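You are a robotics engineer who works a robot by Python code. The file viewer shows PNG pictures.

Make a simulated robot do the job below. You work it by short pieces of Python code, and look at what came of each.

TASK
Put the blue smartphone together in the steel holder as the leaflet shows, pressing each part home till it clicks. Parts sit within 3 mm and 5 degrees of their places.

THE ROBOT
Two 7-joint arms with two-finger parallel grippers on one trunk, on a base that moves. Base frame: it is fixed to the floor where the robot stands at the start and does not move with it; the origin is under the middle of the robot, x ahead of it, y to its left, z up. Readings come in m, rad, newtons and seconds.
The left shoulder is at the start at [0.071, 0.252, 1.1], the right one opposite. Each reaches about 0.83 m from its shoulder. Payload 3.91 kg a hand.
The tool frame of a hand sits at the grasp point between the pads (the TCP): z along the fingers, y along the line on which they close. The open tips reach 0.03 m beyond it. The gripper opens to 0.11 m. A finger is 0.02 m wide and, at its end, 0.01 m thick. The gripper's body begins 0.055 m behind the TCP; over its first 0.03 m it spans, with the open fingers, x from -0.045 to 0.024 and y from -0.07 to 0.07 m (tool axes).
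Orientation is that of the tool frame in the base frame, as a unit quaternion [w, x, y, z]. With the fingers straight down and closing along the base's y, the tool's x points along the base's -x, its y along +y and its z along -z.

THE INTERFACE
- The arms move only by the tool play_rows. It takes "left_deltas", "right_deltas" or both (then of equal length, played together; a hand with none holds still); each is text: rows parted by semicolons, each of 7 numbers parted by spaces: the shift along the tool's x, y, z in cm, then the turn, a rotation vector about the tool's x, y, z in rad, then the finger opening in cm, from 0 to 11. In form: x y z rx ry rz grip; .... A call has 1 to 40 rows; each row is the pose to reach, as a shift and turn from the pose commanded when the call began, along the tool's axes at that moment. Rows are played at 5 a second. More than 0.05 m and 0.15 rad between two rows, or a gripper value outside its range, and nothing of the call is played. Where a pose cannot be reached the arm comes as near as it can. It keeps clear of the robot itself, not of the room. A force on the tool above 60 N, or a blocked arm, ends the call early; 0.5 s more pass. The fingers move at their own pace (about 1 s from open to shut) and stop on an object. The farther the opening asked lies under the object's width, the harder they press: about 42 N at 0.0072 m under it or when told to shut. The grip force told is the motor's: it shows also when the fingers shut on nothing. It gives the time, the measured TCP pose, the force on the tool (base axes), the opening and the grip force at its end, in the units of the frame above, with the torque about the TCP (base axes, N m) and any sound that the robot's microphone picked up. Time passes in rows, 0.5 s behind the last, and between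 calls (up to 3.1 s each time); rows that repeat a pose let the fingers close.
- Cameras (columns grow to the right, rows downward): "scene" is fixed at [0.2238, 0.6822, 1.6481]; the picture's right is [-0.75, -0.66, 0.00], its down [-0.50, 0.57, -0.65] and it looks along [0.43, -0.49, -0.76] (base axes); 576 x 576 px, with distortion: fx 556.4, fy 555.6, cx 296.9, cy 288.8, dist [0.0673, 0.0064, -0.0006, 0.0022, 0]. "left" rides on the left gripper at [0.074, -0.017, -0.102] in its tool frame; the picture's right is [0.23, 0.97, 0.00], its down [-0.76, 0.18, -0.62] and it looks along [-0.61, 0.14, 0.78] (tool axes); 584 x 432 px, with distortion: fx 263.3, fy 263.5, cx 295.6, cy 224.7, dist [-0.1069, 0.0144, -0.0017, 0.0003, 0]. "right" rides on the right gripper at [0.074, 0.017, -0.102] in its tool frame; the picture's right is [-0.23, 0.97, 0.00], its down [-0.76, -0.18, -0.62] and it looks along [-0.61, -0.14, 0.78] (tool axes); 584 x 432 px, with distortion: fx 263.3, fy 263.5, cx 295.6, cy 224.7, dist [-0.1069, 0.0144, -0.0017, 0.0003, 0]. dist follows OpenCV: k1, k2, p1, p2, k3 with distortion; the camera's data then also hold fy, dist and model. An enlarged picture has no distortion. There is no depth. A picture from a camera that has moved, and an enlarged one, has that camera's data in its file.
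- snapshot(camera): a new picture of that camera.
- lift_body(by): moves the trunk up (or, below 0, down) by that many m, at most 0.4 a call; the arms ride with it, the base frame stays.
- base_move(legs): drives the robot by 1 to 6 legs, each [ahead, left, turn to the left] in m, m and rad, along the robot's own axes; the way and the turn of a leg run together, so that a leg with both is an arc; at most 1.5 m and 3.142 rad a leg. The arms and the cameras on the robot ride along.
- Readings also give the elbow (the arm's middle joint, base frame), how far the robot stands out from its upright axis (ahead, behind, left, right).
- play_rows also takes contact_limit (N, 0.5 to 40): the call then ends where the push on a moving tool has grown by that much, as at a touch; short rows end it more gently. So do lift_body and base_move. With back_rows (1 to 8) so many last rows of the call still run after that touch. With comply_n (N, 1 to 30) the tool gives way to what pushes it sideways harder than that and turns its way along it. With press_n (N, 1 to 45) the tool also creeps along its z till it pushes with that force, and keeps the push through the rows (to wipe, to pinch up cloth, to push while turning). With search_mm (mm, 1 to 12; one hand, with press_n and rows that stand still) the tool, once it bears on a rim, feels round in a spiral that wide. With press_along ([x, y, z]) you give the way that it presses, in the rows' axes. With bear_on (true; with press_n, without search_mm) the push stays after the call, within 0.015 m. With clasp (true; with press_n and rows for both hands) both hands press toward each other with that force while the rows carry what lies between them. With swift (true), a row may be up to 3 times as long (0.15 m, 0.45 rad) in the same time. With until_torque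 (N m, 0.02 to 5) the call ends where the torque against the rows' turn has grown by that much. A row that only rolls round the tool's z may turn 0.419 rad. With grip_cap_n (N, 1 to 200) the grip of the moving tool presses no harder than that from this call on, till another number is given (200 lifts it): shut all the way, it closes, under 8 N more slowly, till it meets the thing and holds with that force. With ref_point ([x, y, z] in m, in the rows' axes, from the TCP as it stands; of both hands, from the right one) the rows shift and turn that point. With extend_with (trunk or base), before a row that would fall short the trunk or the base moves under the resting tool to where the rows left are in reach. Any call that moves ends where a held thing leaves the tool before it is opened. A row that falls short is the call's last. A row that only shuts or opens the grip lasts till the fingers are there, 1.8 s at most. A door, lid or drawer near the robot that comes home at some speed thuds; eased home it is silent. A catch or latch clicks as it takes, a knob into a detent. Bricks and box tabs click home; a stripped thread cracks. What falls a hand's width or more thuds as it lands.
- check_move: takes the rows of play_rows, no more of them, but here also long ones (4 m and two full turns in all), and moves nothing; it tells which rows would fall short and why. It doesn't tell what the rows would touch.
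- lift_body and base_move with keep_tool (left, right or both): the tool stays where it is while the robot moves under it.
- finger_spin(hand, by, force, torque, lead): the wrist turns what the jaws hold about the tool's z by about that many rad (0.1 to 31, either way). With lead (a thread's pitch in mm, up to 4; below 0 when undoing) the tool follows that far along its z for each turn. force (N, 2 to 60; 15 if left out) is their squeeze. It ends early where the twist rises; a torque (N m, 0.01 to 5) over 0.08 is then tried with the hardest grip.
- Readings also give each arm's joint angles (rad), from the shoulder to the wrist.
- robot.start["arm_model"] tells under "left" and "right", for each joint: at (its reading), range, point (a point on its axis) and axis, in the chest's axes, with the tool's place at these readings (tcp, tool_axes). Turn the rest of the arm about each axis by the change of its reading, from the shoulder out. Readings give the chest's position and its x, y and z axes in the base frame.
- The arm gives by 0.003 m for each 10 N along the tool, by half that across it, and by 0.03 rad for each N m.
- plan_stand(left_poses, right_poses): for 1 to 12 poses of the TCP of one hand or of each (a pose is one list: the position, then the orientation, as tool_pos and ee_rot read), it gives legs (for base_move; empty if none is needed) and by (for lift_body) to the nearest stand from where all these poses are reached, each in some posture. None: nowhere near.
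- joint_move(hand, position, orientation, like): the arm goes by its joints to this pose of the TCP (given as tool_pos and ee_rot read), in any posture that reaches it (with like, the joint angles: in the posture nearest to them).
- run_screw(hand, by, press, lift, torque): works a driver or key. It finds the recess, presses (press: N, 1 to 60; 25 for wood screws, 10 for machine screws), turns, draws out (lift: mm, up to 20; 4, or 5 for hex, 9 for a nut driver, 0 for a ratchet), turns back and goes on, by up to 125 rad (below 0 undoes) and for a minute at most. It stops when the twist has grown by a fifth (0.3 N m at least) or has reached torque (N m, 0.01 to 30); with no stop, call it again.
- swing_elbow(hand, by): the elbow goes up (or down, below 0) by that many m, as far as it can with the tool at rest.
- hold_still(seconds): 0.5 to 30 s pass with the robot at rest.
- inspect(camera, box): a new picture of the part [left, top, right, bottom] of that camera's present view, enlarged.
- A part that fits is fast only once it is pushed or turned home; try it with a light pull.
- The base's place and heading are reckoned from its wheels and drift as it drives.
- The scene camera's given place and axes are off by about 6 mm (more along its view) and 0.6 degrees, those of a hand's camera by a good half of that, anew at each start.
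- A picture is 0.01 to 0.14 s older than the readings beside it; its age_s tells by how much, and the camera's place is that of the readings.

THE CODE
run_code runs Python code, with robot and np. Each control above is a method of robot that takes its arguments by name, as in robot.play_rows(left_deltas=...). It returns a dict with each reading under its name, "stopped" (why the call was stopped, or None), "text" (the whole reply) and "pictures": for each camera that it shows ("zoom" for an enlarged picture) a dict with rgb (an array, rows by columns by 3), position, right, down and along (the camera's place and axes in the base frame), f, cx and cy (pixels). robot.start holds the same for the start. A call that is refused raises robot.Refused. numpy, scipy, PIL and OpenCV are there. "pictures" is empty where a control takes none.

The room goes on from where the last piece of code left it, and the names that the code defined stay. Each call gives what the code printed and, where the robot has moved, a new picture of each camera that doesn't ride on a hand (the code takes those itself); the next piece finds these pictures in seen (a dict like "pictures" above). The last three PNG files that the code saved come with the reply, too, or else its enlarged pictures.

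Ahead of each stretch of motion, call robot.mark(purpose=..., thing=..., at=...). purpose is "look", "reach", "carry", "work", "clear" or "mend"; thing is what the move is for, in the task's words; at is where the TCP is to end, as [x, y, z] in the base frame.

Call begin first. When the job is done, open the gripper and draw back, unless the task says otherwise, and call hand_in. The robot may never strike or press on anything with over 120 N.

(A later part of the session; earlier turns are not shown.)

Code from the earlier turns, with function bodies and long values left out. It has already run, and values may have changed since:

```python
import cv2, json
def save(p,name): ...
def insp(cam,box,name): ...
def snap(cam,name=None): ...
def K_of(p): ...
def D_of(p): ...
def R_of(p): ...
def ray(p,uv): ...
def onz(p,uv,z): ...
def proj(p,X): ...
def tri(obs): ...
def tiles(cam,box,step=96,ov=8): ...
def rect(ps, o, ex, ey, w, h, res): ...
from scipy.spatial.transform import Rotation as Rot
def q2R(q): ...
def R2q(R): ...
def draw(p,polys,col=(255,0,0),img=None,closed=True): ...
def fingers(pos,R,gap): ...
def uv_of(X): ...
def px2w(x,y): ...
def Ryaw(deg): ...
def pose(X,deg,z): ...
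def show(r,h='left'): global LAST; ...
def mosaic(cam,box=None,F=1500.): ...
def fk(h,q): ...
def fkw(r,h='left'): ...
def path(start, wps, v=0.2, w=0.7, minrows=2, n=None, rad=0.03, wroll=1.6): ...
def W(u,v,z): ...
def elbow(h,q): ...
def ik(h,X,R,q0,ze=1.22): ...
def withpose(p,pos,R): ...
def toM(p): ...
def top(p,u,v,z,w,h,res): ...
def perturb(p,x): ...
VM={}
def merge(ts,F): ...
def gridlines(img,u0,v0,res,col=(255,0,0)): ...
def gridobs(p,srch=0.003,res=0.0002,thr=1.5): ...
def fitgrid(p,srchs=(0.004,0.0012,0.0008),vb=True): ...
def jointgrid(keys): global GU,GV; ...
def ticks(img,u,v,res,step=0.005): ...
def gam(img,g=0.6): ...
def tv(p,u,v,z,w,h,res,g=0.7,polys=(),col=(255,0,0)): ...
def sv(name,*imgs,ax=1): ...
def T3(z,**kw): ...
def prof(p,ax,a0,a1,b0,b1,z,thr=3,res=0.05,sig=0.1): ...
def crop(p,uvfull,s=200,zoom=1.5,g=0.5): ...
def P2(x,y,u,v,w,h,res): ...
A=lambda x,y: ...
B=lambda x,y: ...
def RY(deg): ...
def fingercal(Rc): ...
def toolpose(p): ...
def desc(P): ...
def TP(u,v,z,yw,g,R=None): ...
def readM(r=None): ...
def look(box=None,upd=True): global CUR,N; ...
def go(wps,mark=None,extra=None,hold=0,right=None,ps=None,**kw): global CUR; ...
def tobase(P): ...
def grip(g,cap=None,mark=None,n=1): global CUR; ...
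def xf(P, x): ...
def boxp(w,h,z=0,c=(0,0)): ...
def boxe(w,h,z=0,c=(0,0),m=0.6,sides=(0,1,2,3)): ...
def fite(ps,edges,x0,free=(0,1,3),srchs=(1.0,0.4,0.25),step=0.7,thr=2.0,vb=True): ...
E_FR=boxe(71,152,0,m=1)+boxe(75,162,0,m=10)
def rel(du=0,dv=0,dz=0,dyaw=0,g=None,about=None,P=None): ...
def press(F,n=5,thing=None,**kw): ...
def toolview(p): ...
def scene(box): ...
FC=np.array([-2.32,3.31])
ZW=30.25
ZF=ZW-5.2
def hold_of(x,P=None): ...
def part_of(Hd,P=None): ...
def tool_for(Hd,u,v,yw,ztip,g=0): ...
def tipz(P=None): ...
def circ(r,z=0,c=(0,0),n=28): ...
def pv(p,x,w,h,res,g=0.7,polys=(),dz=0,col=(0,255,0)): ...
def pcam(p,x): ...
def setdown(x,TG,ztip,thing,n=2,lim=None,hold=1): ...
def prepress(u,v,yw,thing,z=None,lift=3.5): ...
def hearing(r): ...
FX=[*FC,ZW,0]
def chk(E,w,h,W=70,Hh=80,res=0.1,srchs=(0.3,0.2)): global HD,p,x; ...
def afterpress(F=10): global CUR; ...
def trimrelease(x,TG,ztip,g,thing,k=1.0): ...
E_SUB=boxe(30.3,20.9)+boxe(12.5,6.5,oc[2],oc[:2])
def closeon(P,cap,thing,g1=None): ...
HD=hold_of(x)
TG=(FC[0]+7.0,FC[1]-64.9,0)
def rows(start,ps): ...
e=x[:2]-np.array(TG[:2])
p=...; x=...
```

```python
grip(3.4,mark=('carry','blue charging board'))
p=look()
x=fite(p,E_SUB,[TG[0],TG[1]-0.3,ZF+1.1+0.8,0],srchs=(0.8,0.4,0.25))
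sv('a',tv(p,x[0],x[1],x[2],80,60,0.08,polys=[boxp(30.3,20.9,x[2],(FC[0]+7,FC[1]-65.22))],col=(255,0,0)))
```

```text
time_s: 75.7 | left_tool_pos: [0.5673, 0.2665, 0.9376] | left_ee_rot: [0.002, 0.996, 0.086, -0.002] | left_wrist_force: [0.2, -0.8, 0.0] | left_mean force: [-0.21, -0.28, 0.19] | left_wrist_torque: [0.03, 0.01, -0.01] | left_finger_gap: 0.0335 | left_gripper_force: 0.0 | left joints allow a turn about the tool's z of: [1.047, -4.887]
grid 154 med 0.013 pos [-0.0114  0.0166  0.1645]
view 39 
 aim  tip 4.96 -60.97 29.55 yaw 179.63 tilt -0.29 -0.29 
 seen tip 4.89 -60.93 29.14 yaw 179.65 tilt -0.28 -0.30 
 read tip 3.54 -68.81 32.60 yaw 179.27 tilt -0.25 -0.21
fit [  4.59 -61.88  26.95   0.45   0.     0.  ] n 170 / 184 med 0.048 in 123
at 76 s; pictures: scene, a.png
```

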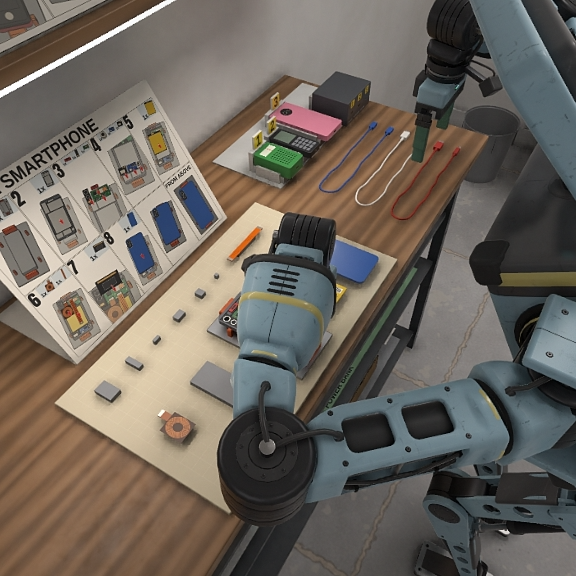

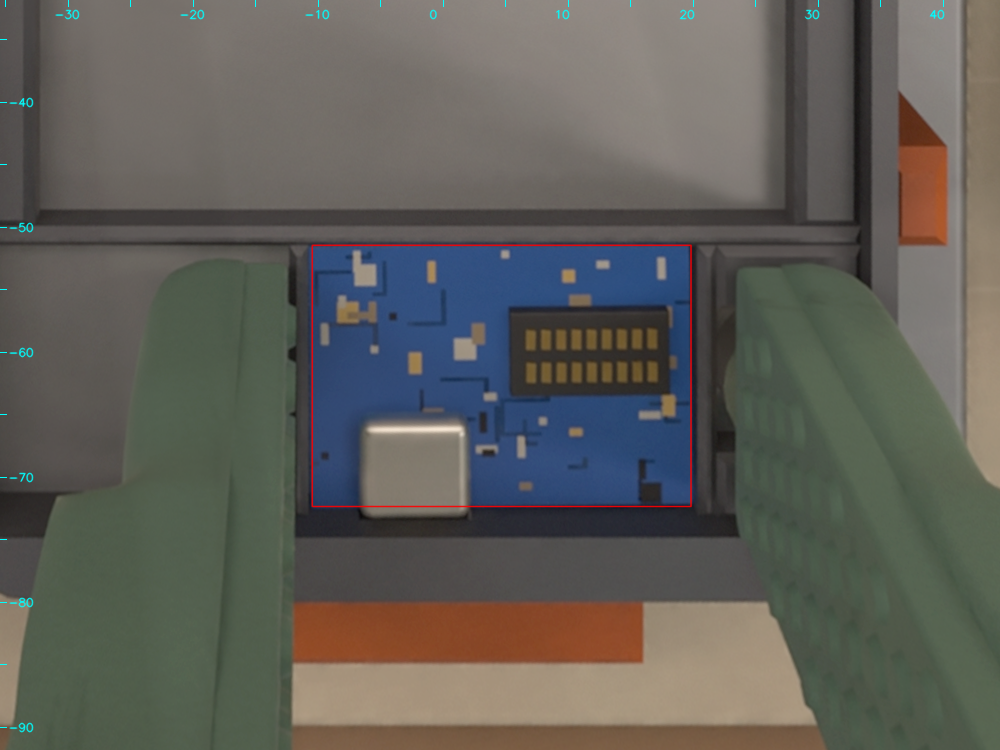

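```python
PU,PV=FC[0]+5,FC[1]-64.0
prepress(PU,PV,180,'blue charging board',lift=3.5)
r=press(10,5,'blue charging board')
p=look(); afterpress()
sv('a',tv(p,PU,PV,26,70,60,0.1,polys=[boxp(30.3,20.9,26,(FC[0]+7,FC[1]-65.22))],col=(255,0,0)))
ks=(0,2,12,13)
xk=fite([VM[k] for k in ks],boxe(24.8,20.9),[152.9,79.6,4.6,-115.7],free=(0,1,2,3),srchs=(1.5,0.6,0.3))
sv('b',*[pv(VM[k],xk,40,34,0.1,polys=[boxp(24.8,20.9)],col=(255,0,0)) for k in ks[:3]])
xh=fite([VM[k] for k in ks],boxe(52.3,33.3),[107,67.6,13.6,0],free=(0,1,2,3))
def fpoly(u,v,yw,g,z): return [xf(boxp(10.7,20.4,0,(s*(g/2+5.35),0)),[u,v,z,yw]) for s in(1,-1)]
img=ticks(np.full((700,1100,3),200,np.uint8),0.14,0.075,0.0001)
for P in [xf(boxp(24.8,20.9),xk),xf(boxp(52.3,33.3),xh)]+fpoly(xk[0],xk[1],xk[3],30,0):
    cv2.polylines(img,[np.round(np.c_[(P[:,0]-140)*10+550,-(P[:,1]-75)*10+350]).astype(np.int32)],True,(255,0,0))
sv('c',img)
```

```text
time_s: 78.0 | left_tool_pos: [0.5666, 0.2692, 0.9409] | left_ee_rot: [-0.002, 0.996, 0.089, 0.002] | left_wrist_force: [-0.4, 0.0, -0.7] | left_wrist_torque: [0.01, -0.04, 0.0] | left_finger_gap: 0.0004 | left_gripper_force: 32.0 | left joints allow a turn about the tool's z of: [1.047, -4.887]
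time_s: 79.2 | left_tool_pos: [0.5684, 0.2688, 0.9342] | left_ee_rot: [-0.001, 0.996, 0.089, 0.004] | left_wrist_force: [-0.3, 0.7, 9.6] | left_mean force: [0.07, 0.34, 5.87] | left_wrist_torque: [0.0, 0.06, 0.0] | left_finger_gap: 0.0004 | left_gripper_force: 31.6 | left joints allow a turn about the tool's z of: [1.047, -4.887] | heard: snap
grid 154 med 0.012 pos [-0.0136  0.015   0.1632]
view 40 
 aim  tip 2.68 -60.69 32.64 yaw 180.00 tilt 0.00 0.00 
 seen tip 2.70 -61.04 26.97 yaw -179.90 tilt 0.31 -0.06 
 read tip 1.34 -66.93 29.20 yaw 179.61 tilt 0.47 0.07
fit [ 155.52   81.19    2.48 -115.93    0.      0.  ] n 314 / 488 med 0.04 in 180
fit [107.88  68.45  12.7   -0.03   0.     0.  ] n 889 / 944 med 0.023 in 827
at 79 s; pictures: scene, a.png, b.png, c.png
```

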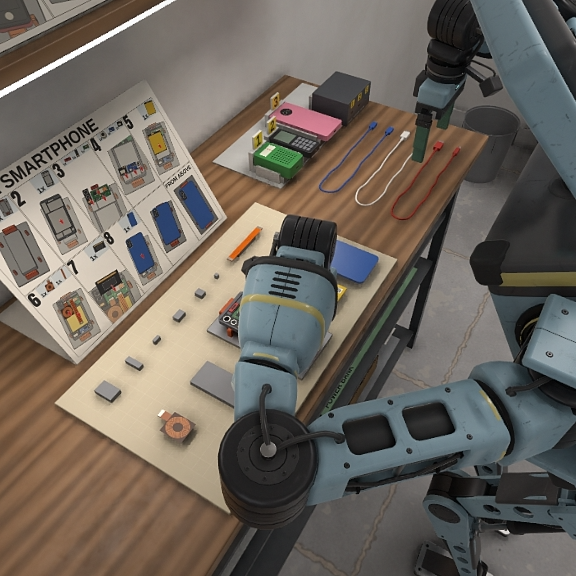

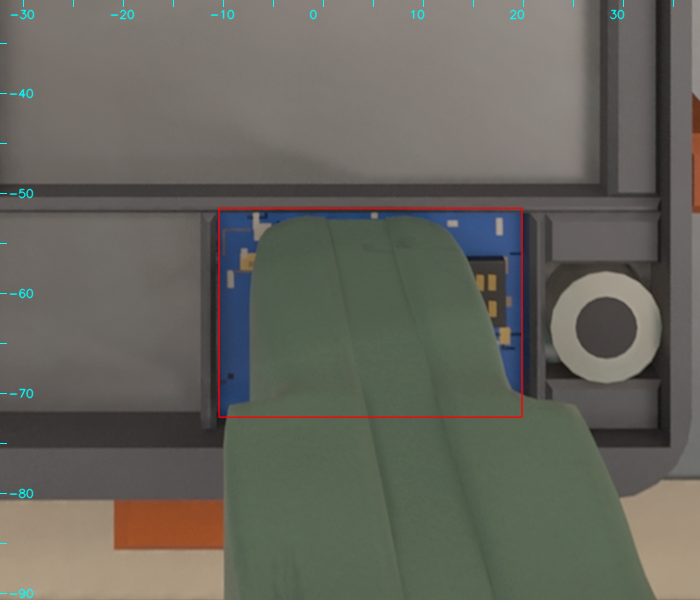

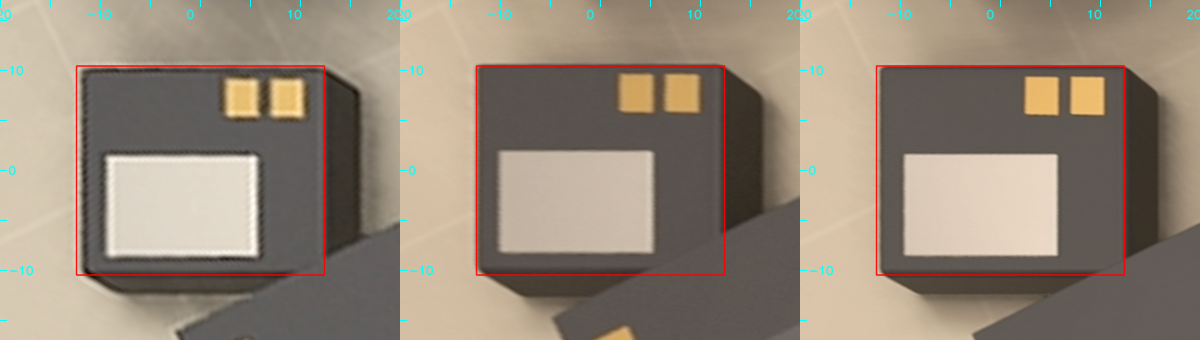

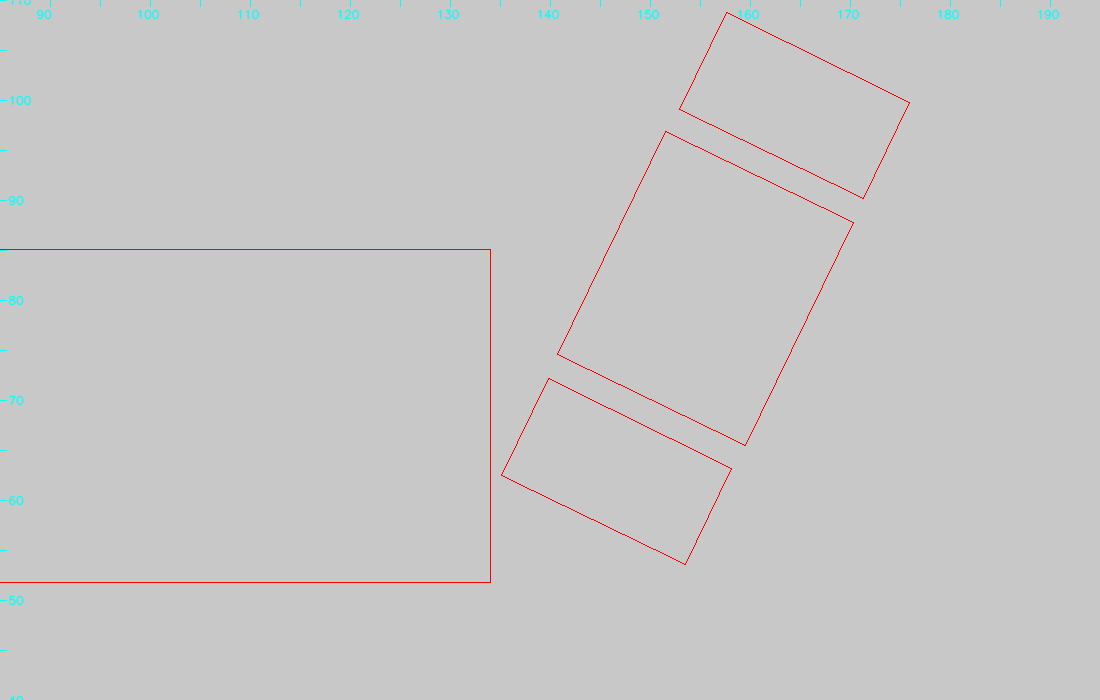

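```python
xg=fite([VM[k] for k in ks],boxe(15.4,10.2),[*(xf([[-2,-3.4,0]],xk)[0]+np.array([-1.8,-1.1,2.0])),xk[3]],free=(0,1,2,3))
xk=np.array([*xf([[2.0,3.6,-0.25]],xg)[0],xg[3],0,0]); print(xk)
G=xf([[0,4,0]],xk)[0]
go([rel(dz=22),TP(G[0],G[1],44,xk[3],3.1),TP(G[0],G[1],17,xk[3],3.1)],mark=('reach','speaker',TP(G[0],G[1],2,xk[3],0)),v=0.17,w=0.7,rad=0.015,hold=1)
p=look()
xg=fite([VM[k] for k in ks+(N,)],boxe(15.4,10.2),xg,free=(0,1,2,3))
xk=fite(p,boxe(24.8,20.9),[*xf([[2.0,3.6,-0.25]],xg)[0],xg[3]],srchs=(0.6,0.3))
sv('a',tv(p,xk[0],xk[1],xk[2],100,80,0.09,polys=[xf(boxp(24.8,20.9),xk),xf(boxp(15.4,10.2),xg),xf(boxp(52.3,33.3),xh)]+fpoly(G[0],G[1],xk[3],31,12.7),col=(255,0,0)))
```

```text
fit [ 152.18   83.78    3.92 -115.89    0.      0.  ] n 239 / 256 med 0.029 in 130
[ 154.5422   80.4123    3.6656 -115.8909    0.        0.    ]
time_s: 82.0 | left_tool_pos: [0.7321, 0.1412, 0.9253] | left_ee_rot: [0.001, 0.796, 0.605, 0.0] | left_wrist_force: [-0.2, -0.3, 0.6] | left_wrist_torque: [0.01, 0.03, 0.04] | left_finger_gap: 0.0308 | left_gripper_force: 0.1 | left joints allow a turn about the tool's z of: [2.094, -3.84]
grid 233 med 0.015 pos [0.0806 0.0973 0.1532]
view 41 
 aim  tip 158.14 78.67 17.00 yaw -115.89 tilt 0.00 0.00 
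 seen tip 157.14 78.61 17.61 yaw -115.73 tilt 0.08 -0.15 
 read tip 156.96 70.29 20.30 yaw -116.13 tilt 0.05 -0.10
fit [ 151.46   83.22    4.65 -115.89    0.      0.  ] n 305 / 320 med 0.107 in 150
fit [ 154.06   79.66    4.4  -115.94    0.      0.  ] n 122 / 122 med 0.018 in 89
at 82 s; pictures: scene, a.png
```

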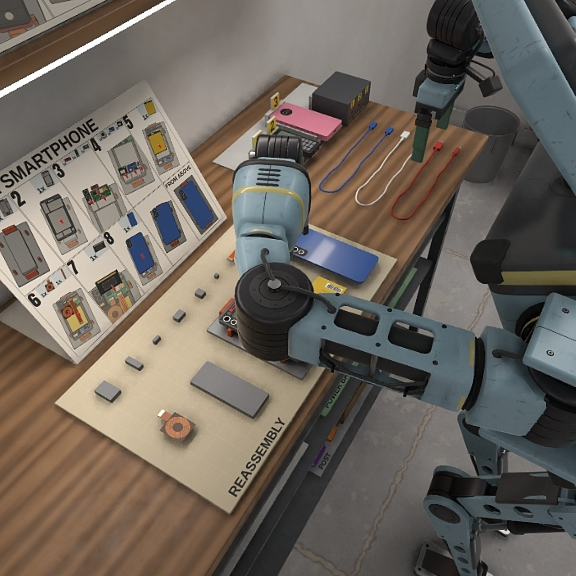

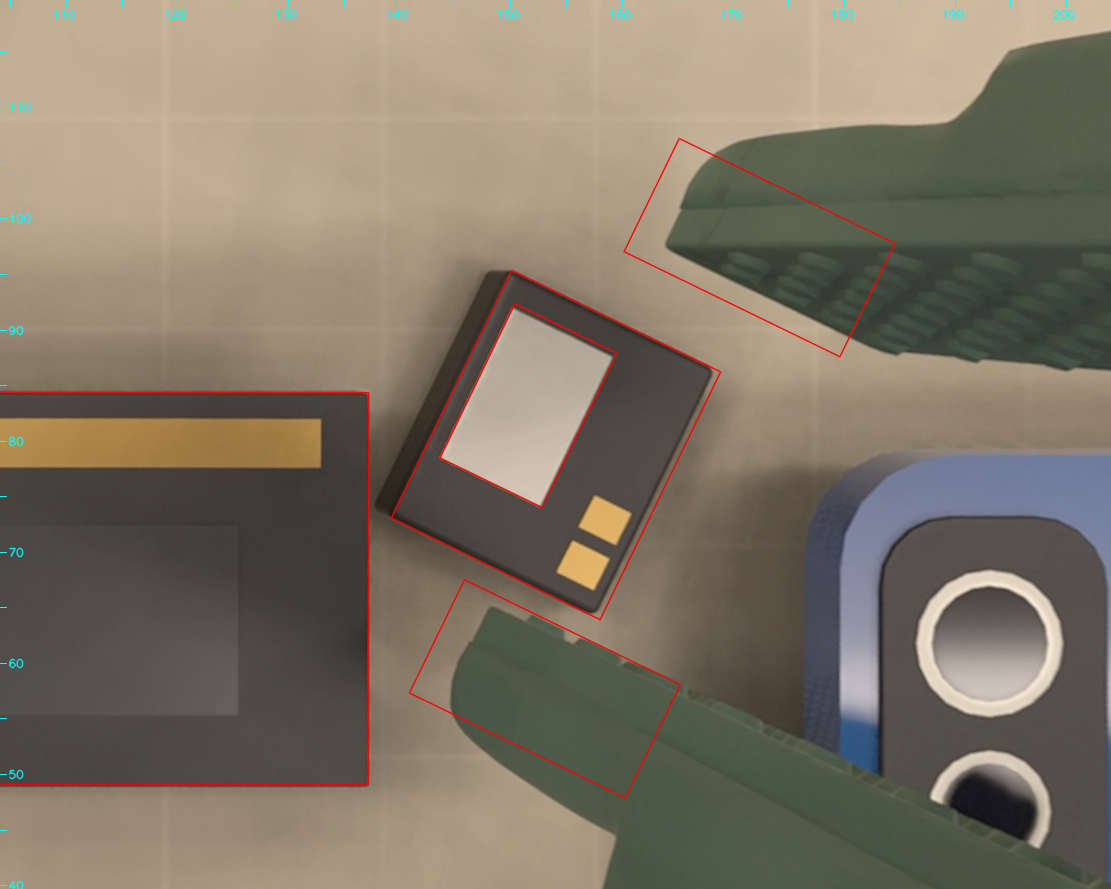

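```python
for k in (0,2,12,N):
    q=pcam(VM[k],xk); print(k,(q['position']*1000).round(1)); print(' u',prof(q,'u',-16,18,-6,0,0,5)); print(' v',prof(q,'v',-16,14,-8,-2,0,5))
sv('a',pv(p,xk,40,36,0.04,0.5))
```

```text
0 [ 635.8 -384.6  767.6]
 u [(-13.05, 9), (-12.34, -50), (-11.68, 14), (-10.51, -8), (-9.74, 52), (-9.03, -12), (4.54, 19), (5.19, -62), (5.91, 9), (11.96, -11), (15.6, 16), (17.37, 5)]
 v [(-12.71, -22), (-12.11, 5), (-11.05, -5), (-10.38, 10), (-9.46, -11), (-8.84, 58), (-8.22, -9), (0.53, 13), (1.11, -65), (1.71, 11), (9.44, -15), (9.95, 43), (10.48, -10)]
2 [ 241.9 -158.9  233.3]
 u [(-12.34, -33), (-10.06, 29), (4.5, 5), (5.17, -39), (11.91, -7), (16.11, 9)]
 v [(-14.13, -5), (-13.22, -15), (-10.34, 6), (-8.78, 42), (1.27, -46), (9.89, 34)]
12 [135.8 -90.7 162.3]
 u [(-12.37, -47), (-9.92, 50), (5.2, -64), (11.82, -9), (15.21, 12), (16.1, 5)]
 v [(-13.3, -9), (-12.66, -14), (-11.01, -5), (-10.34, 8), (-8.82, 60), (1.17, -69), (9.55, -7), (9.91, 41)]
41 [ 16.3 -73.8 148.8]
 u [(-12.38, -35), (-11.97, 5), (-9.36, 52), (5.62, -66), (11.83, -7), (12.39, 19)]
 v [(-12.85, -5), (-12.39, -17), (-10.45, 11), (-8.9, 63), (-8.51, -6), (1.15, -57), (9.58, -7), (9.94, 22)]
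at 82 s; pictures: a.png
```

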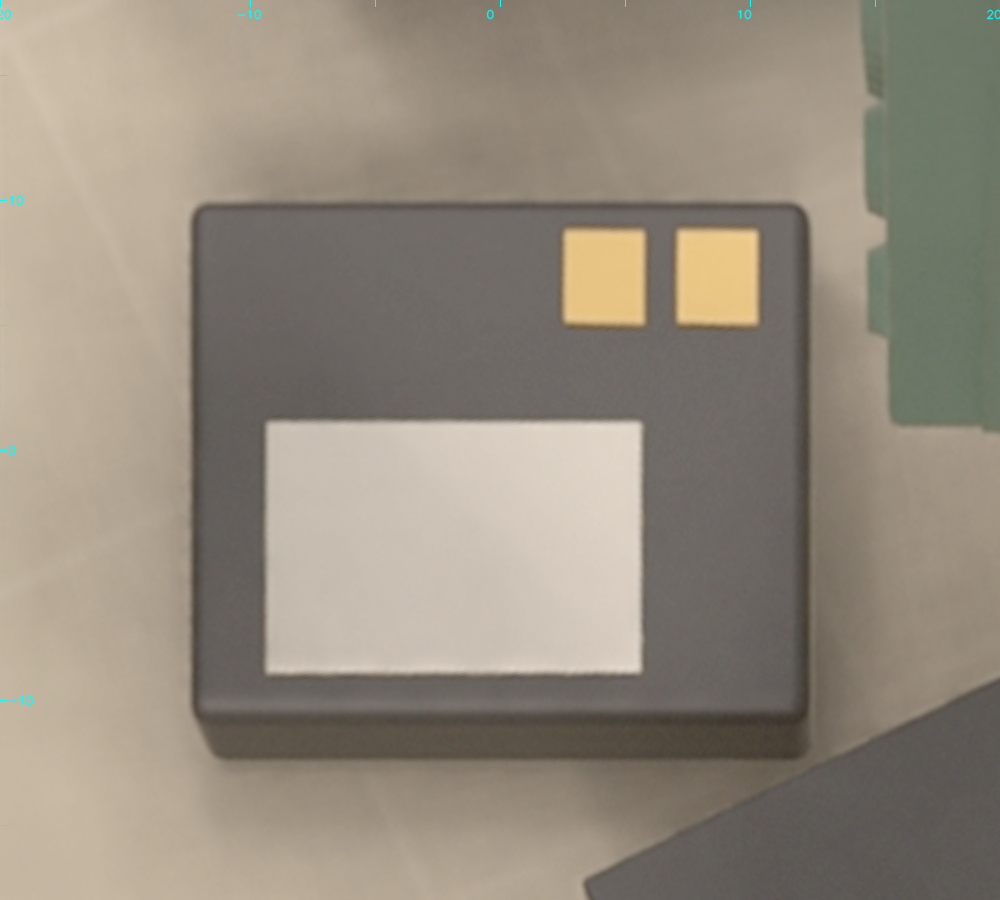

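```python
xk=np.array([*xf([[0,-0.4,0.33]],xk)[0],xk[3],0,0])
E_SPK=boxe(15,10,0.24,(-1.8,-3.73))
print(xk); fite(p,E_SPK,xk)
G=xf([[0,3.7,0]],xk)[0]
go(None,ps=[TP(G[0],G[1],13,xk[3],3.1),TP(G[0],G[1],6,xk[3],3.1),TP(G[0],G[1],1.9,xk[3],3.1),TP(G[0],G[1],1.9,xk[3],2.8),TP(G[0],G[1],1.9,xk[3],0)],extra=dict(grip_cap_n=8),mark=('reach','speaker'))
p=look()
x=fite(p,E_SPK,xk); HD=hold_of(x); print(HD[0]*1000)
sv('a',tv(p,xk[0],xk[1],xk[2],100,80,0.11,polys=[xf(boxp(24.8,20.8),x),xf(boxp(52.3,33.3),xh)],col=(255,0,0)))
```

```text
[ 153.6978   79.8311    4.7296 -115.9409    0.        0.    ]
fit [ 153.69   79.84    4.73 -115.92    0.      0.  ] n 62 / 62 med 0.01 in 62
time_s: 83.6 | left_tool_pos: [0.7321, 0.1421, 0.911] | left_ee_rot: [-0.003, 0.797, 0.604, 0.001] | left_wrist_force: [0.2, -0.9, 0.5] | left_mean force: [0.32, 0.19, -0.26] | left_wrist_torque: [0.05, 0.0, -0.04] | left_finger_gap: 0.0245 | left_gripper_force: 9.6 | left joints allow a turn about the tool's z of: [2.094, -3.84]
grid 221 med 0.016 pos [0.0809 0.0973 0.1386]
view 42 
 aim  tip 157.03 78.21 1.90 yaw -115.94 tilt 0.00 0.00 
 seen tip 156.54 78.34 2.58 yaw -115.78 tilt -0.01 0.20 
 read tip 155.84 70.40 6.00 yaw -116.29 tilt -0.05 0.36
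fit [ 153.51   80.03    4.73 -115.82    0.      0.  ] n 62 / 62 med 0.024 in 62
[ 3.4649  0.2047 27.8606]
at 84 s; pictures: scene, a.png
```

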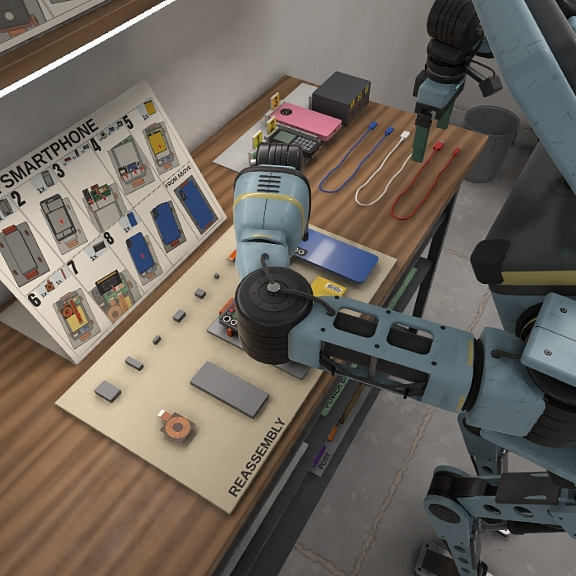

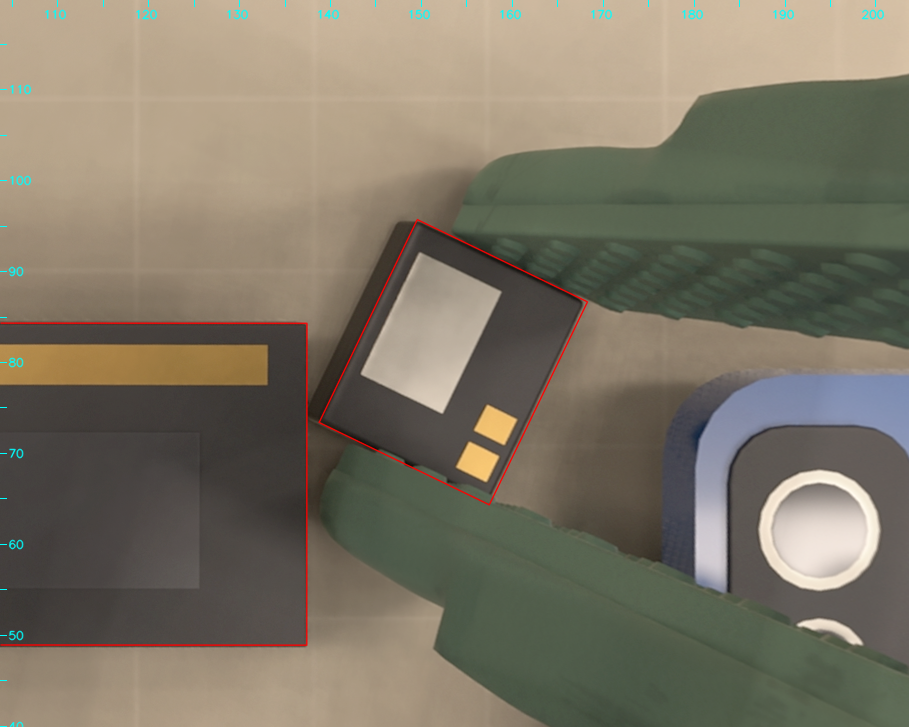

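```python
TG=(FC[0]-22.78+0.35,FC[1]-65.22+0.35,0)
go([rel(dz=42),tool_for(HD,*TG,47),tool_for(HD,*TG,ZW+5.5)],mark=('carry','speaker'),v=0.15,w=0.7,rad=0.012,hold=1)
chk(E_SPK,24.8,20.8,80,60,0.08,srchs=(0.6,0.3))
```

```text
time_s: 87.8 | left_tool_pos: [0.5664, 0.2957, 0.9427] | left_ee_rot: [-0.001, -0.088, 0.996, -0.001] | left_wrist_force: [0.7, -0.9, 0.1] | left_wrist_torque: [-0.01, 0.0, -0.01] | left_finger_gap: 0.0245 | left_gripper_force: 10.0 | left joints allow a turn about the tool's z of: [4.189, -1.745]
grid 311 med 0.019 pos [-0.0074 -0.1353  0.1712]
view 43 
 aim  tip -24.55 -58.09 35.75 yaw 0.04 tilt 0.00 0.00 
 seen tip -23.28 -58.61 35.31 yaw -0.14 tilt -0.06 0.01 
 read tip -25.38 -64.26 37.70 yaw -0.50 tilt -0.13 -0.10
fit [-23.49 -61.99  37.46  -0.17   0.12   0.1 ] n 62 / 62 med 0.042 in 62
 slip [0.01 0.08 0.01]  ERR [ 1.26 -0.43 -0.17]
at 88 s; pictures: scene, a.png
```

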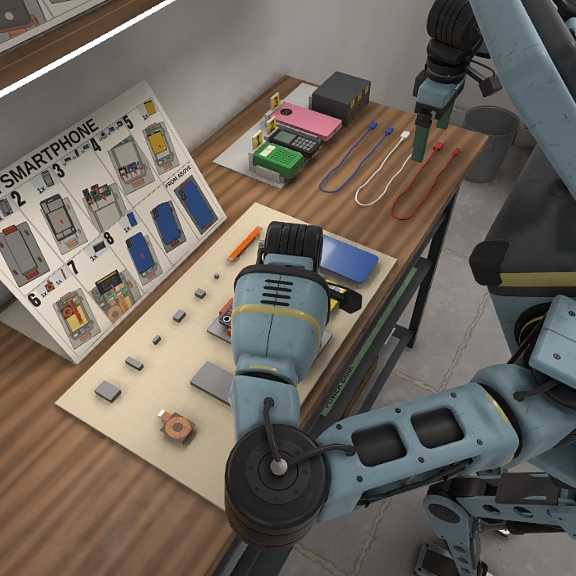

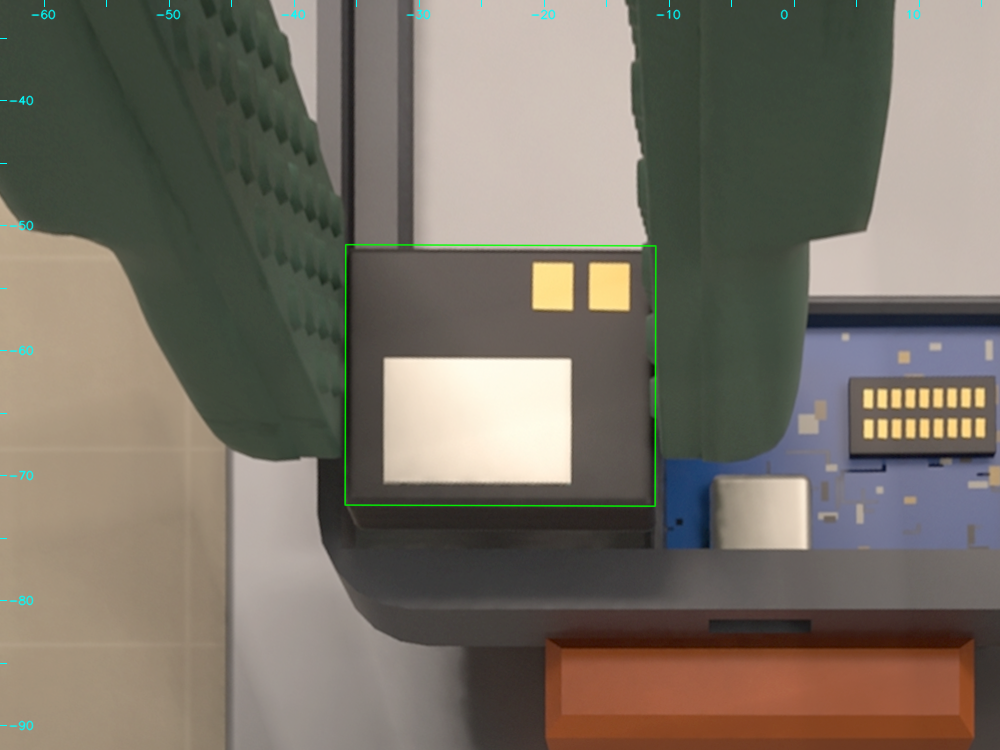

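```python
def setin(x,TG,ztip,thing,lim=3,hold=1,k=1.0):
    a=(k*(TG[0]-x[0]),k*(TG[1]-x[1])); dz=ztip-tipz(); dy=(TG[2]-x[3]+180)%360-180
    return go(None,ps=[rel(*a,dz*0.3,dy,about=x[:2]),rel(*a,dz,dy,about=x[:2])],mark=('carry',thing),extra=dict(contact_limit=lim),hold=hold)
setin(x,TG,ZW+1.2,'speaker')
chk(E_SPK,24.8,20.8,80,60,0.12,srchs=(0.6,0.3))
```

```text
time_s: 88.7 | left_tool_pos: [0.5662, 0.2981, 0.9397] | left_ee_rot: [0.002, -0.09, 0.996, 0.001] | left_wrist_force: [-0.7, 0.1, -0.3] | left_wrist_torque: [0.0, -0.03, 0.0] | left_finger_gap: 0.0245 | left_gripper_force: 10.0 | left joints allow a turn about the tool's z of: [4.189, -1.745]
grid 306 med 0.018 pos [-0.0079 -0.1357  0.1666]
view 44 
 aim  tip -24.55 -58.18 31.45 yaw 0.03 tilt -0.06 0.01 
 seen tip -24.76 -58.20 31.30 yaw 0.09 tilt 0.30 0.27 
 read tip -27.88 -63.82 34.70 yaw -0.27 tilt 0.24 0.09
fit [-24.94 -61.6   33.42   0.06   0.47   0.37] n 62 / 62 med 0.043 in 62
 slip [0.01 0.08 0.01]  ERR [-0.19 -0.04  0.06]
at 89 s; pictures: scene, a.png
```

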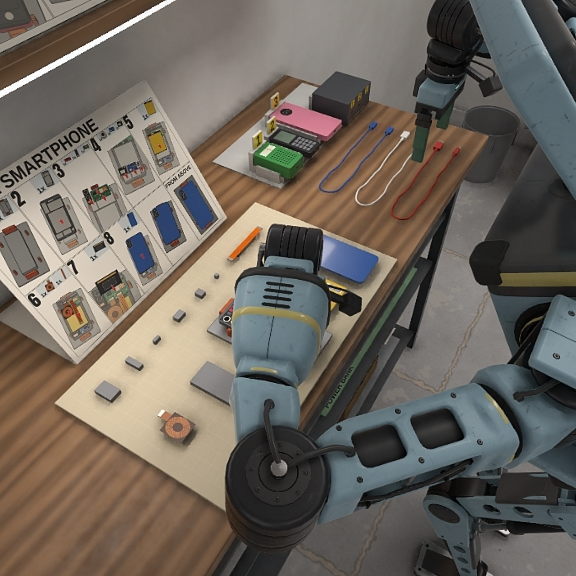

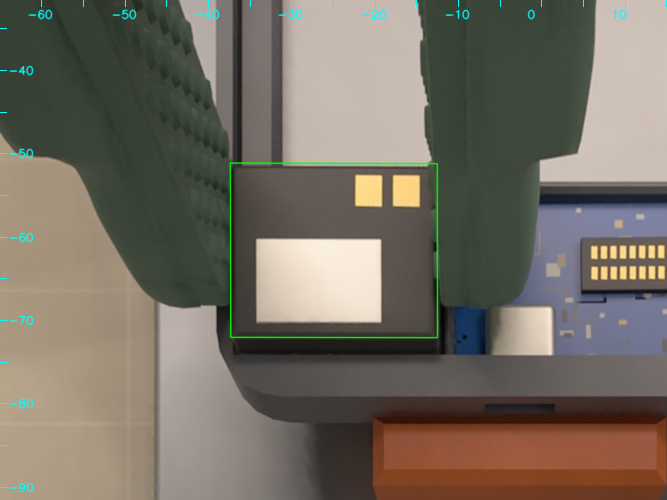

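```python
grip(2.9,mark=('carry','speaker'))
p=look()
x=fite(p,E_SPK,[FC[0]-22.78,FC[1]-65.22,ZF+4.7+0.8,0],srchs=(0.9,0.4,0.25))
sv('a',tv(p,x[0],x[1],x[2],80,60,0.12,polys=[boxp(24.8,20.8,x[2],(FC[0]-22.78,FC[1]-65.22)),xf(boxp(15,10,0.24,(-1.8,-3.73)),x)],col=(255,0,0)))
if abs(x[0]-FC[0]+22.78)<0.5 and abs(x[1]-FC[1]+65.22)<0.6 and abs(x[3])<1.5:
    PU,PV=FC[0]-22.5,FC[1]-63.8
    prepress(PU,PV,0,'speaker',lift=3)
    r=press(10,5,'speaker')
    p=look(); afterpress()
xb=fite([VM[k] for k in (0,1,5,6)],boxe(59.9,83.2),[107.6,-41.7,14.2,90],free=(0,1,2,3),srchs=(1.5,0.6,0.3))
sv('b',*[pv(VM[k],xb,72,96,0.12,polys=[boxp(59.9,83.2)],col=(255,0,0)) for k in (0,6)])
```

```text
time_s: 89.3 | left_tool_pos: [0.5662, 0.2983, 0.9397] | left_ee_rot: [0.002, -0.09, 0.996, 0.001] | left_wrist_force: [-0.5, -0.5, 0.2] | left_mean force: [0.33, -0.14, -0.06] | left_wrist_torque: [-0.01, 0.04, 0.01] | left_finger_gap: 0.0292 | left_gripper_force: 0.0 | left joints allow a turn about the tool's z of: [4.189, -1.745]
grid 306 med 0.018 pos [-0.0085 -0.1352  0.1668]
view 45 
 aim  tip -24.76 -58.20 31.30 yaw 0.09 tilt 0.30 0.27 
 seen tip -25.08 -57.91 31.38 yaw 0.05 tilt 0.23 0.22 
 read tip -28.08 -63.78 34.70 yaw -0.27 tilt 0.24 0.09
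fit [-24.97 -62.01  30.55   0.17   0.     0.  ] n 62 / 62 med 0.041 in 62
time_s: 91.6 | left_tool_pos: [0.5647, 0.2963, 0.943] | left_ee_rot: [-0.003, -0.09, 0.996, -0.002] | left_wrist_force: [-0.9, -0.1, -0.7] | left_wrist_torque: [0.01, 0.0, -0.02] | left_finger_gap: 0.0007 | left_gripper_force: 0.2 | left joints allow a turn about the tool's z of: [4.189, -1.745]
time_s: 92.8 | left_tool_pos: [0.5633, 0.2967, 0.9375] | left_ee_rot: [-0.001, -0.091, 0.996, -0.002] | left_wrist_force: [-0.4, -0.3, 8.6] | left_mean force: [-0.06, 0.45, 6.76] | left_wrist_torque: [0.04, 0.04, 0.03] | left_finger_gap: 0.0007 | left_gripper_force: 0.7 | left joints allow a turn about the tool's z of: [4.189, -1.745] | heard: snap
grid 309 med 0.017 pos [-0.0089 -0.1367  0.1653]
view 46 
 aim  tip -24.82 -60.49 34.38 yaw 0.00 tilt 0.00 0.00 
 seen tip -24.90 -60.06 29.38 yaw 0.05 tilt -0.05 -0.03 
 read tip -26.88 -67.13 32.50 yaw -0.16 tilt -0.14 -0.22
fit [108.92 -40.85  12.35  89.99   0.     0.  ] n 659 / 1600 med 0.041 in 448
at 93 s; pictures: scene, a.png, b.png
```

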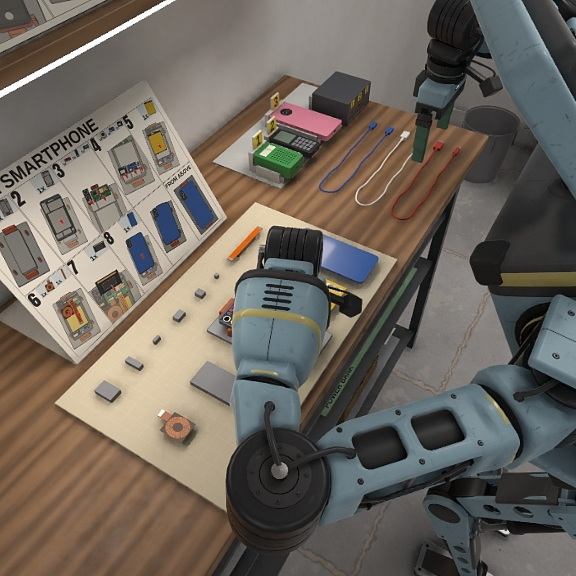

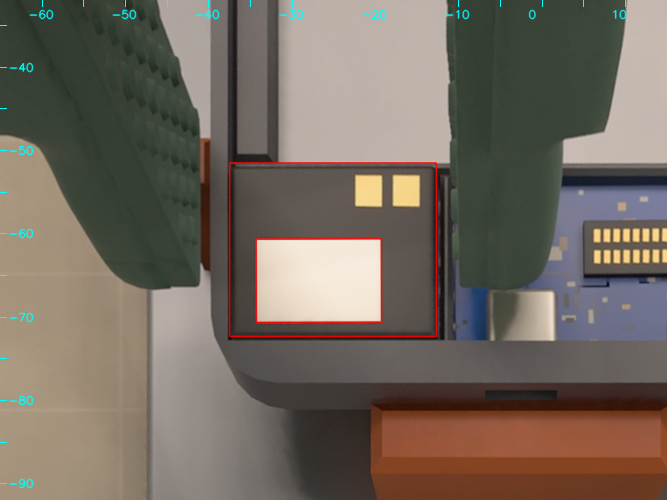

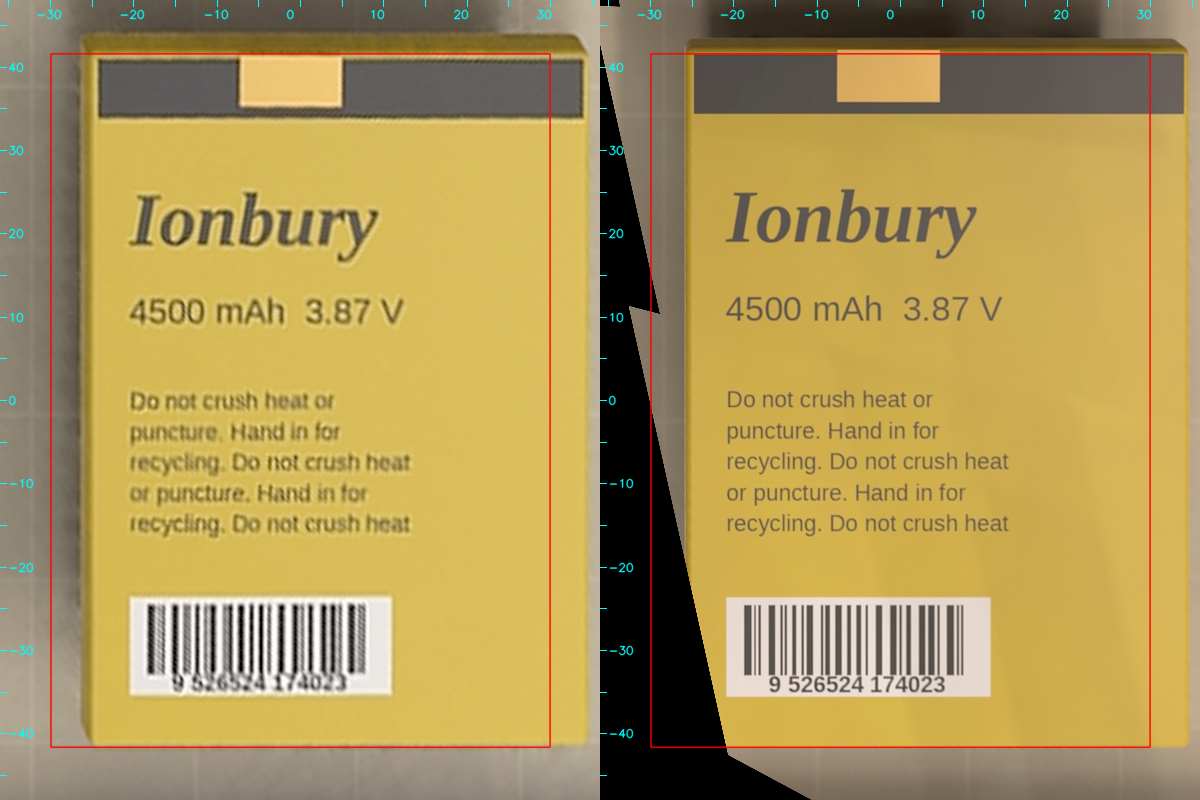

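```python
xb=fite([VM[k] for k in (0,1,5,6)],boxe(59.9,83.2),[108.3,-36.6,13.3,90],free=(0,1,2,3),srchs=(0.8,0.5,0.3))
go([rel(dz=20,g=1),TP(xb[0],xb[1]+2.5,40,0,9.0),TP(xb[0],xb[1]+2.5,15.5,0,9.0)],mark=('reach','battery'),v=0.12,rad=0.012,hold=1)
p=look()
xb=fite([VM[k] for k in (0,1,5,6,N)],boxe(59.9,83.2),xb,free=(0,1,2,3),srchs=(0.5,0.3))
for k in (0,6,N):
    q=pcam(VM[k],xb); print(k,(q['position']*1000).round(1)); print(' u',prof(q,'u',-34,34,-24.3,-23.8,0,5)); print(' v',prof(q,'v',-45,46,4.5,5.5,0,5))
sv('a',pv(p,xb,80,116,0.12,polys=[boxp(59.9,83.2)],col=(255,0,0)))
```

```text
fit [108.06 -36.64  13.3   90.01   0.     0.  ] n 1276 / 1600 med 0.043 in 803
time_s: 95.2 | left_tool_pos: [0.6141, 0.1701, 0.9244] | left_ee_rot: [-0.001, -0.09, 0.996, 0.0] | left_wrist_force: [0.3, 0.2, 0.3] | left_wrist_torque: [0.03, 0.02, -0.02] | left_finger_gap: 0.0901 | left_gripper_force: 0.2 | left joints allow a turn about the tool's z of: [4.363, -1.571]
grid 152 med 0.02 pos [ 0.1248 -0.1099  0.1531]
view 47 
 aim  tip 108.06 -34.14 15.50 yaw 0.00 tilt 0.00 0.00 
 seen tip 108.40 -33.30 17.22 yaw 0.08 tilt -0.08 0.11 
 read tip 106.79 -40.47 19.40 yaw -0.27 tilt -0.11 0.01
fit [108.   -36.66  13.36  90.     0.     0.  ] n 1633 / 2000 med 0.047 in 1000
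0 [-287.2  577.9  758.7]
 u [(-31.44, -7), (-30.95, 14), (-30.41, -7), (-29.5, 14), (-25.0, 35), (-23.19, 7), (-22.21, -5), (-21.1, -8), (-20.2, 6), (-17.54, 6), (-16.54, 5), (-15.75, 6), (-12.98, -6), (-10.99, 6), (-10.56, -6), (-7.87, 5), (-4.48, -7), (-4.06, 8), (-1.9, -5), (-0.35, 6), (0.01, -11), (0.37, 5), (0.85, 5), (1.64, -5), (1.97, 5), (3.44, -5), (6.35, -31), (29.9, 10)]
 v [(-42.02, -7), (-41.44, 17), (-35.35, 28), (-34.72, -5), (-23.66, -28), (-15.87, -18), (-15.0, -7), (-14.49, 21), (-8.47, -18), (-7.09, 20), (11.39, -8), (12.02, 12), (21.94, -10), (22.48, 10), (33.11, 15), (33.62, -50), (34.16, 12), (40.19, -7), (40.76, 33), (41.37, -23), (43.92, -5)]
6 [-35.3  94.3 140.2]
 u [(-29.05, 94), (-25.18, 47), (6.32, -40), (29.46, -5), (29.93, 16)]
 v [(-41.58, 21), (-35.55, 41), (-23.69, -40), (-15.8, -19), (-15.49, 7), (-15.15, -14), (-14.86, 16), (-14.6, -5), (-14.31, 16), (-8.41, -20), (-8.1, 6), (-7.76, -14), (-7.48, 15), (-6.94, 16), (11.52, -5), (12.09, 16), (22.75, 7), (33.9, -45), (41.04, 23), (41.34, -13), (41.73, -10), (42.98, -12)]
47 [-73.2 -16.8 139.7]
 u [(-30.9, 13), (-29.79, 8), (-25.06, 35), (-22.89, -34), (-22.01, 33), (-21.72, -23), (-21.47, 23), (-21.19, -31), (-20.88, 32), (-19.98, -33), (-19.19, 33), (-18.59, -31), (-18.31, 24), (-18.05, -23), (-17.77, 31), (-17.16, -32), (-16.68, 32), (-16.08, -30), (-15.77, 30), (-15.45, -32), (-14.67, 32), (-13.77, -30), (-13.48, 22), (-13.2, -25), (-12.67, 32), (-12.05, -31), (-11.26, 32), (-10.63, -31), (-10.15, 32), (-9.54, -30), (-8.94, 30), (-8.45, -29), (-8.12, 29), (-7.22, -30), (-6.44, 31), (-5.51, -29), (-4.74, 28), (-4.41, -26), (-4.09, 27), (-3.6, -29), (-3.02, 29), (-2.1, -28), (-1.33, 30), (-0.98, -29), (-0.22, 30), (0.1, -27), (0.42, 28), (1.22, -29), (2.09, 29), (2.42, -27), (2.69, 18), (2.94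, -18), (3.24, 28), (6.48, -31), (29.97, 14)]
 v [(-41.45, -17), (-40.9, 11), (-34.97, 27), (-23.12, -34), (-15.2, -18), (-14.58, -8), (-14.28, 8), (-13.79, 17), (-7.82, -18), (-7.2, -8), (-6.9, 8), (-6.4, 17), (12.71, 8), (22.4, -6), (23.38, 13), (34.5, -39), (41.58, 14), (41.99, 6)]
at 95 s; pictures: scene, a.png
```

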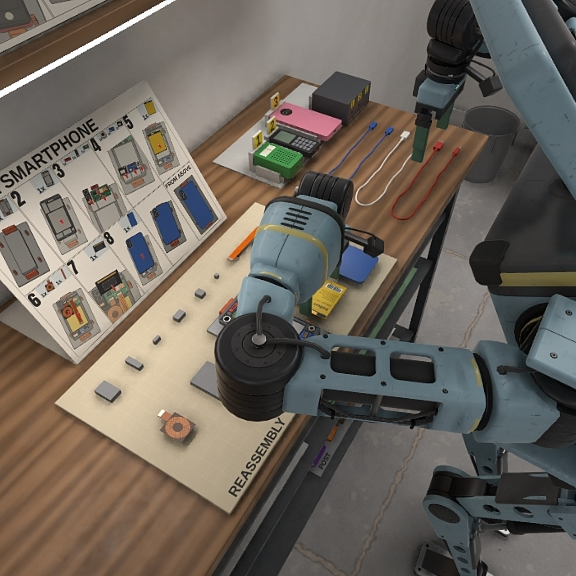

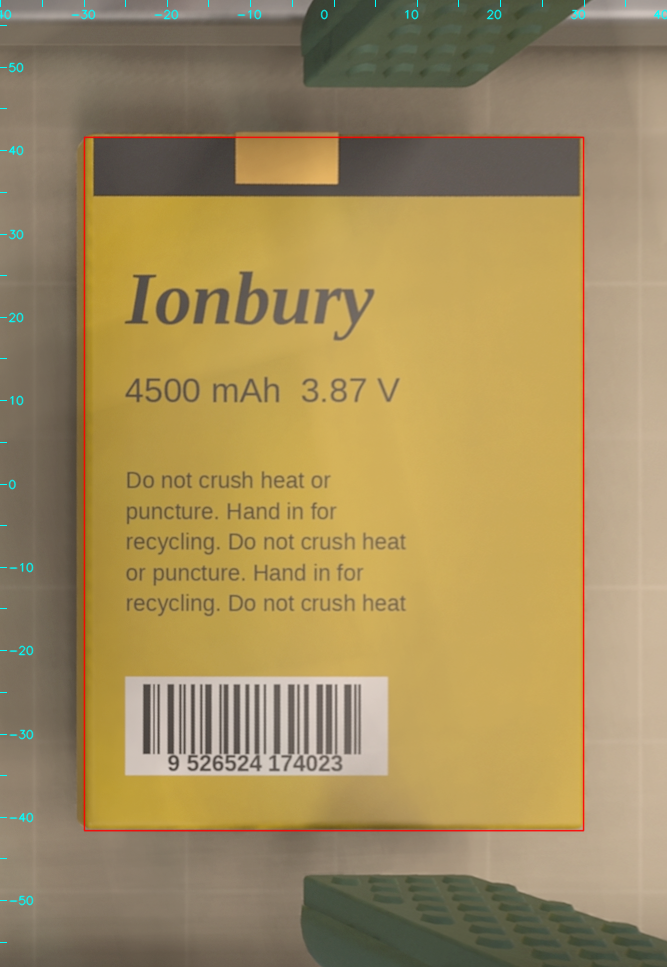

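```python
xb=np.array([*xf([[-0.08,0.25,0.55]],xb)[0],xb[3],0,0])
E_BAT=boxe(31.38,11.79,0.17,(-9.54,-29.23),sides=(1,2,3))+[((-28,33.99,0.17),(28,33.99,0.17))]
fite(p,E_BAT,xb,srchs=(0.4,0.25))
r=closeon(TP(xb[0]+0.2,xb[1]+2.5,11.4,0,5),10,'battery',8.7)
p=look()
x=fite(p,E_BAT,xb,srchs=(0.7,0.3)); HD=hold_of(x); print(HD[0]*1000)
sv('b',pv(p,x,80,116,0.2,polys=[boxp(59.9,83.2),boxp(31.38,11.79,0.17,(-9.54,-29.23))],col=(255,0,0)))
TG=(FC[0],FC[1]+(31.74-53.66)/2,0)
if abs(r['left_finger_gap']-0.083)<0.0015 and tipz()<12.2:
    go([rel(dz=34),tool_for(HD,*TG,46),tool_for(HD,*TG,ZW+4)],mark=('carry','battery'),v=0.13,w=0.68,rad=0.01,hold=1)
    chk(E_BAT,59.9,83.2,100,130,0.14,srchs=(0.5,0.3))
```

```text
fit [107.75 -36.72  13.91  89.98   0.     0.  ] n 153 / 153 med 0.007 in 153
time_s: 96.2 | left_tool_pos: [0.6131, 0.1703, 0.9202] | left_ee_rot: [-0.002, -0.09, 0.996, -0.001] | left_wrist_force: [-0.2, -0.7, 0.1] | left_mean force: [-0.05, -0.19, -0.13] | left_wrist_torque: [0.01, -0.01, 0.04] | left_finger_gap: 0.083 | left_gripper_force: 8.4 | left joints allow a turn about the tool's z of: [4.363, -1.571]
grid 113 med 0.019 pos [ 0.1242 -0.1114  0.1468]
view 48 
 aim  tip 107.95 -34.24 11.40 yaw 0.00 tilt 0.00 0.00 
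 seen tip 108.06 -34.99 10.79 yaw 0.07 tilt -0.14 0.02 
 read tip 106.46 -41.48 15.20 yaw -0.27 tilt -0.24 -0.09
fit [107.81 -36.67  13.91  89.98   0.     0.  ] n 153 / 153 med 0.009 in 153
[ 1.6818  0.2507 26.8765]
time_s: 100.0 | left_tool_pos: [0.6197, 0.2833, 0.9427] | left_ee_rot: [0.002, 0.64, 0.768, 0.0] | left_wrist_force: [-0.1, 0.7, -0.8] | left_wrist_torque: [-0.01, -0.01, 0.01] | left_finger_gap: 0.083 | left_gripper_force: 7.8 | left joints allow a turn about the tool's z of: [2.443, -3.491]
grid 283 med 0.017 pos [-0.0791 -0.0246  0.1702]
view 49 
 aim  tip -0.64 -7.90 34.25 yaw -89.91 tilt 0.00 0.00 
 seen tip -1.82 -7.71 34.76 yaw -89.85 tilt 0.28 -0.21 
 read tip -3.35 -14.01 37.70 yaw -90.21 tilt 0.15 -0.18
fit [-3.5  -7.47 37.88  0.06  0.26 -0.35] n 153 / 153 med 0.006 in 153
 slip [ 0.01  0.   -0.  ]  ERR [-1.18  0.18  0.06]
at 100 s; pictures: scene, b.png, a.png
```

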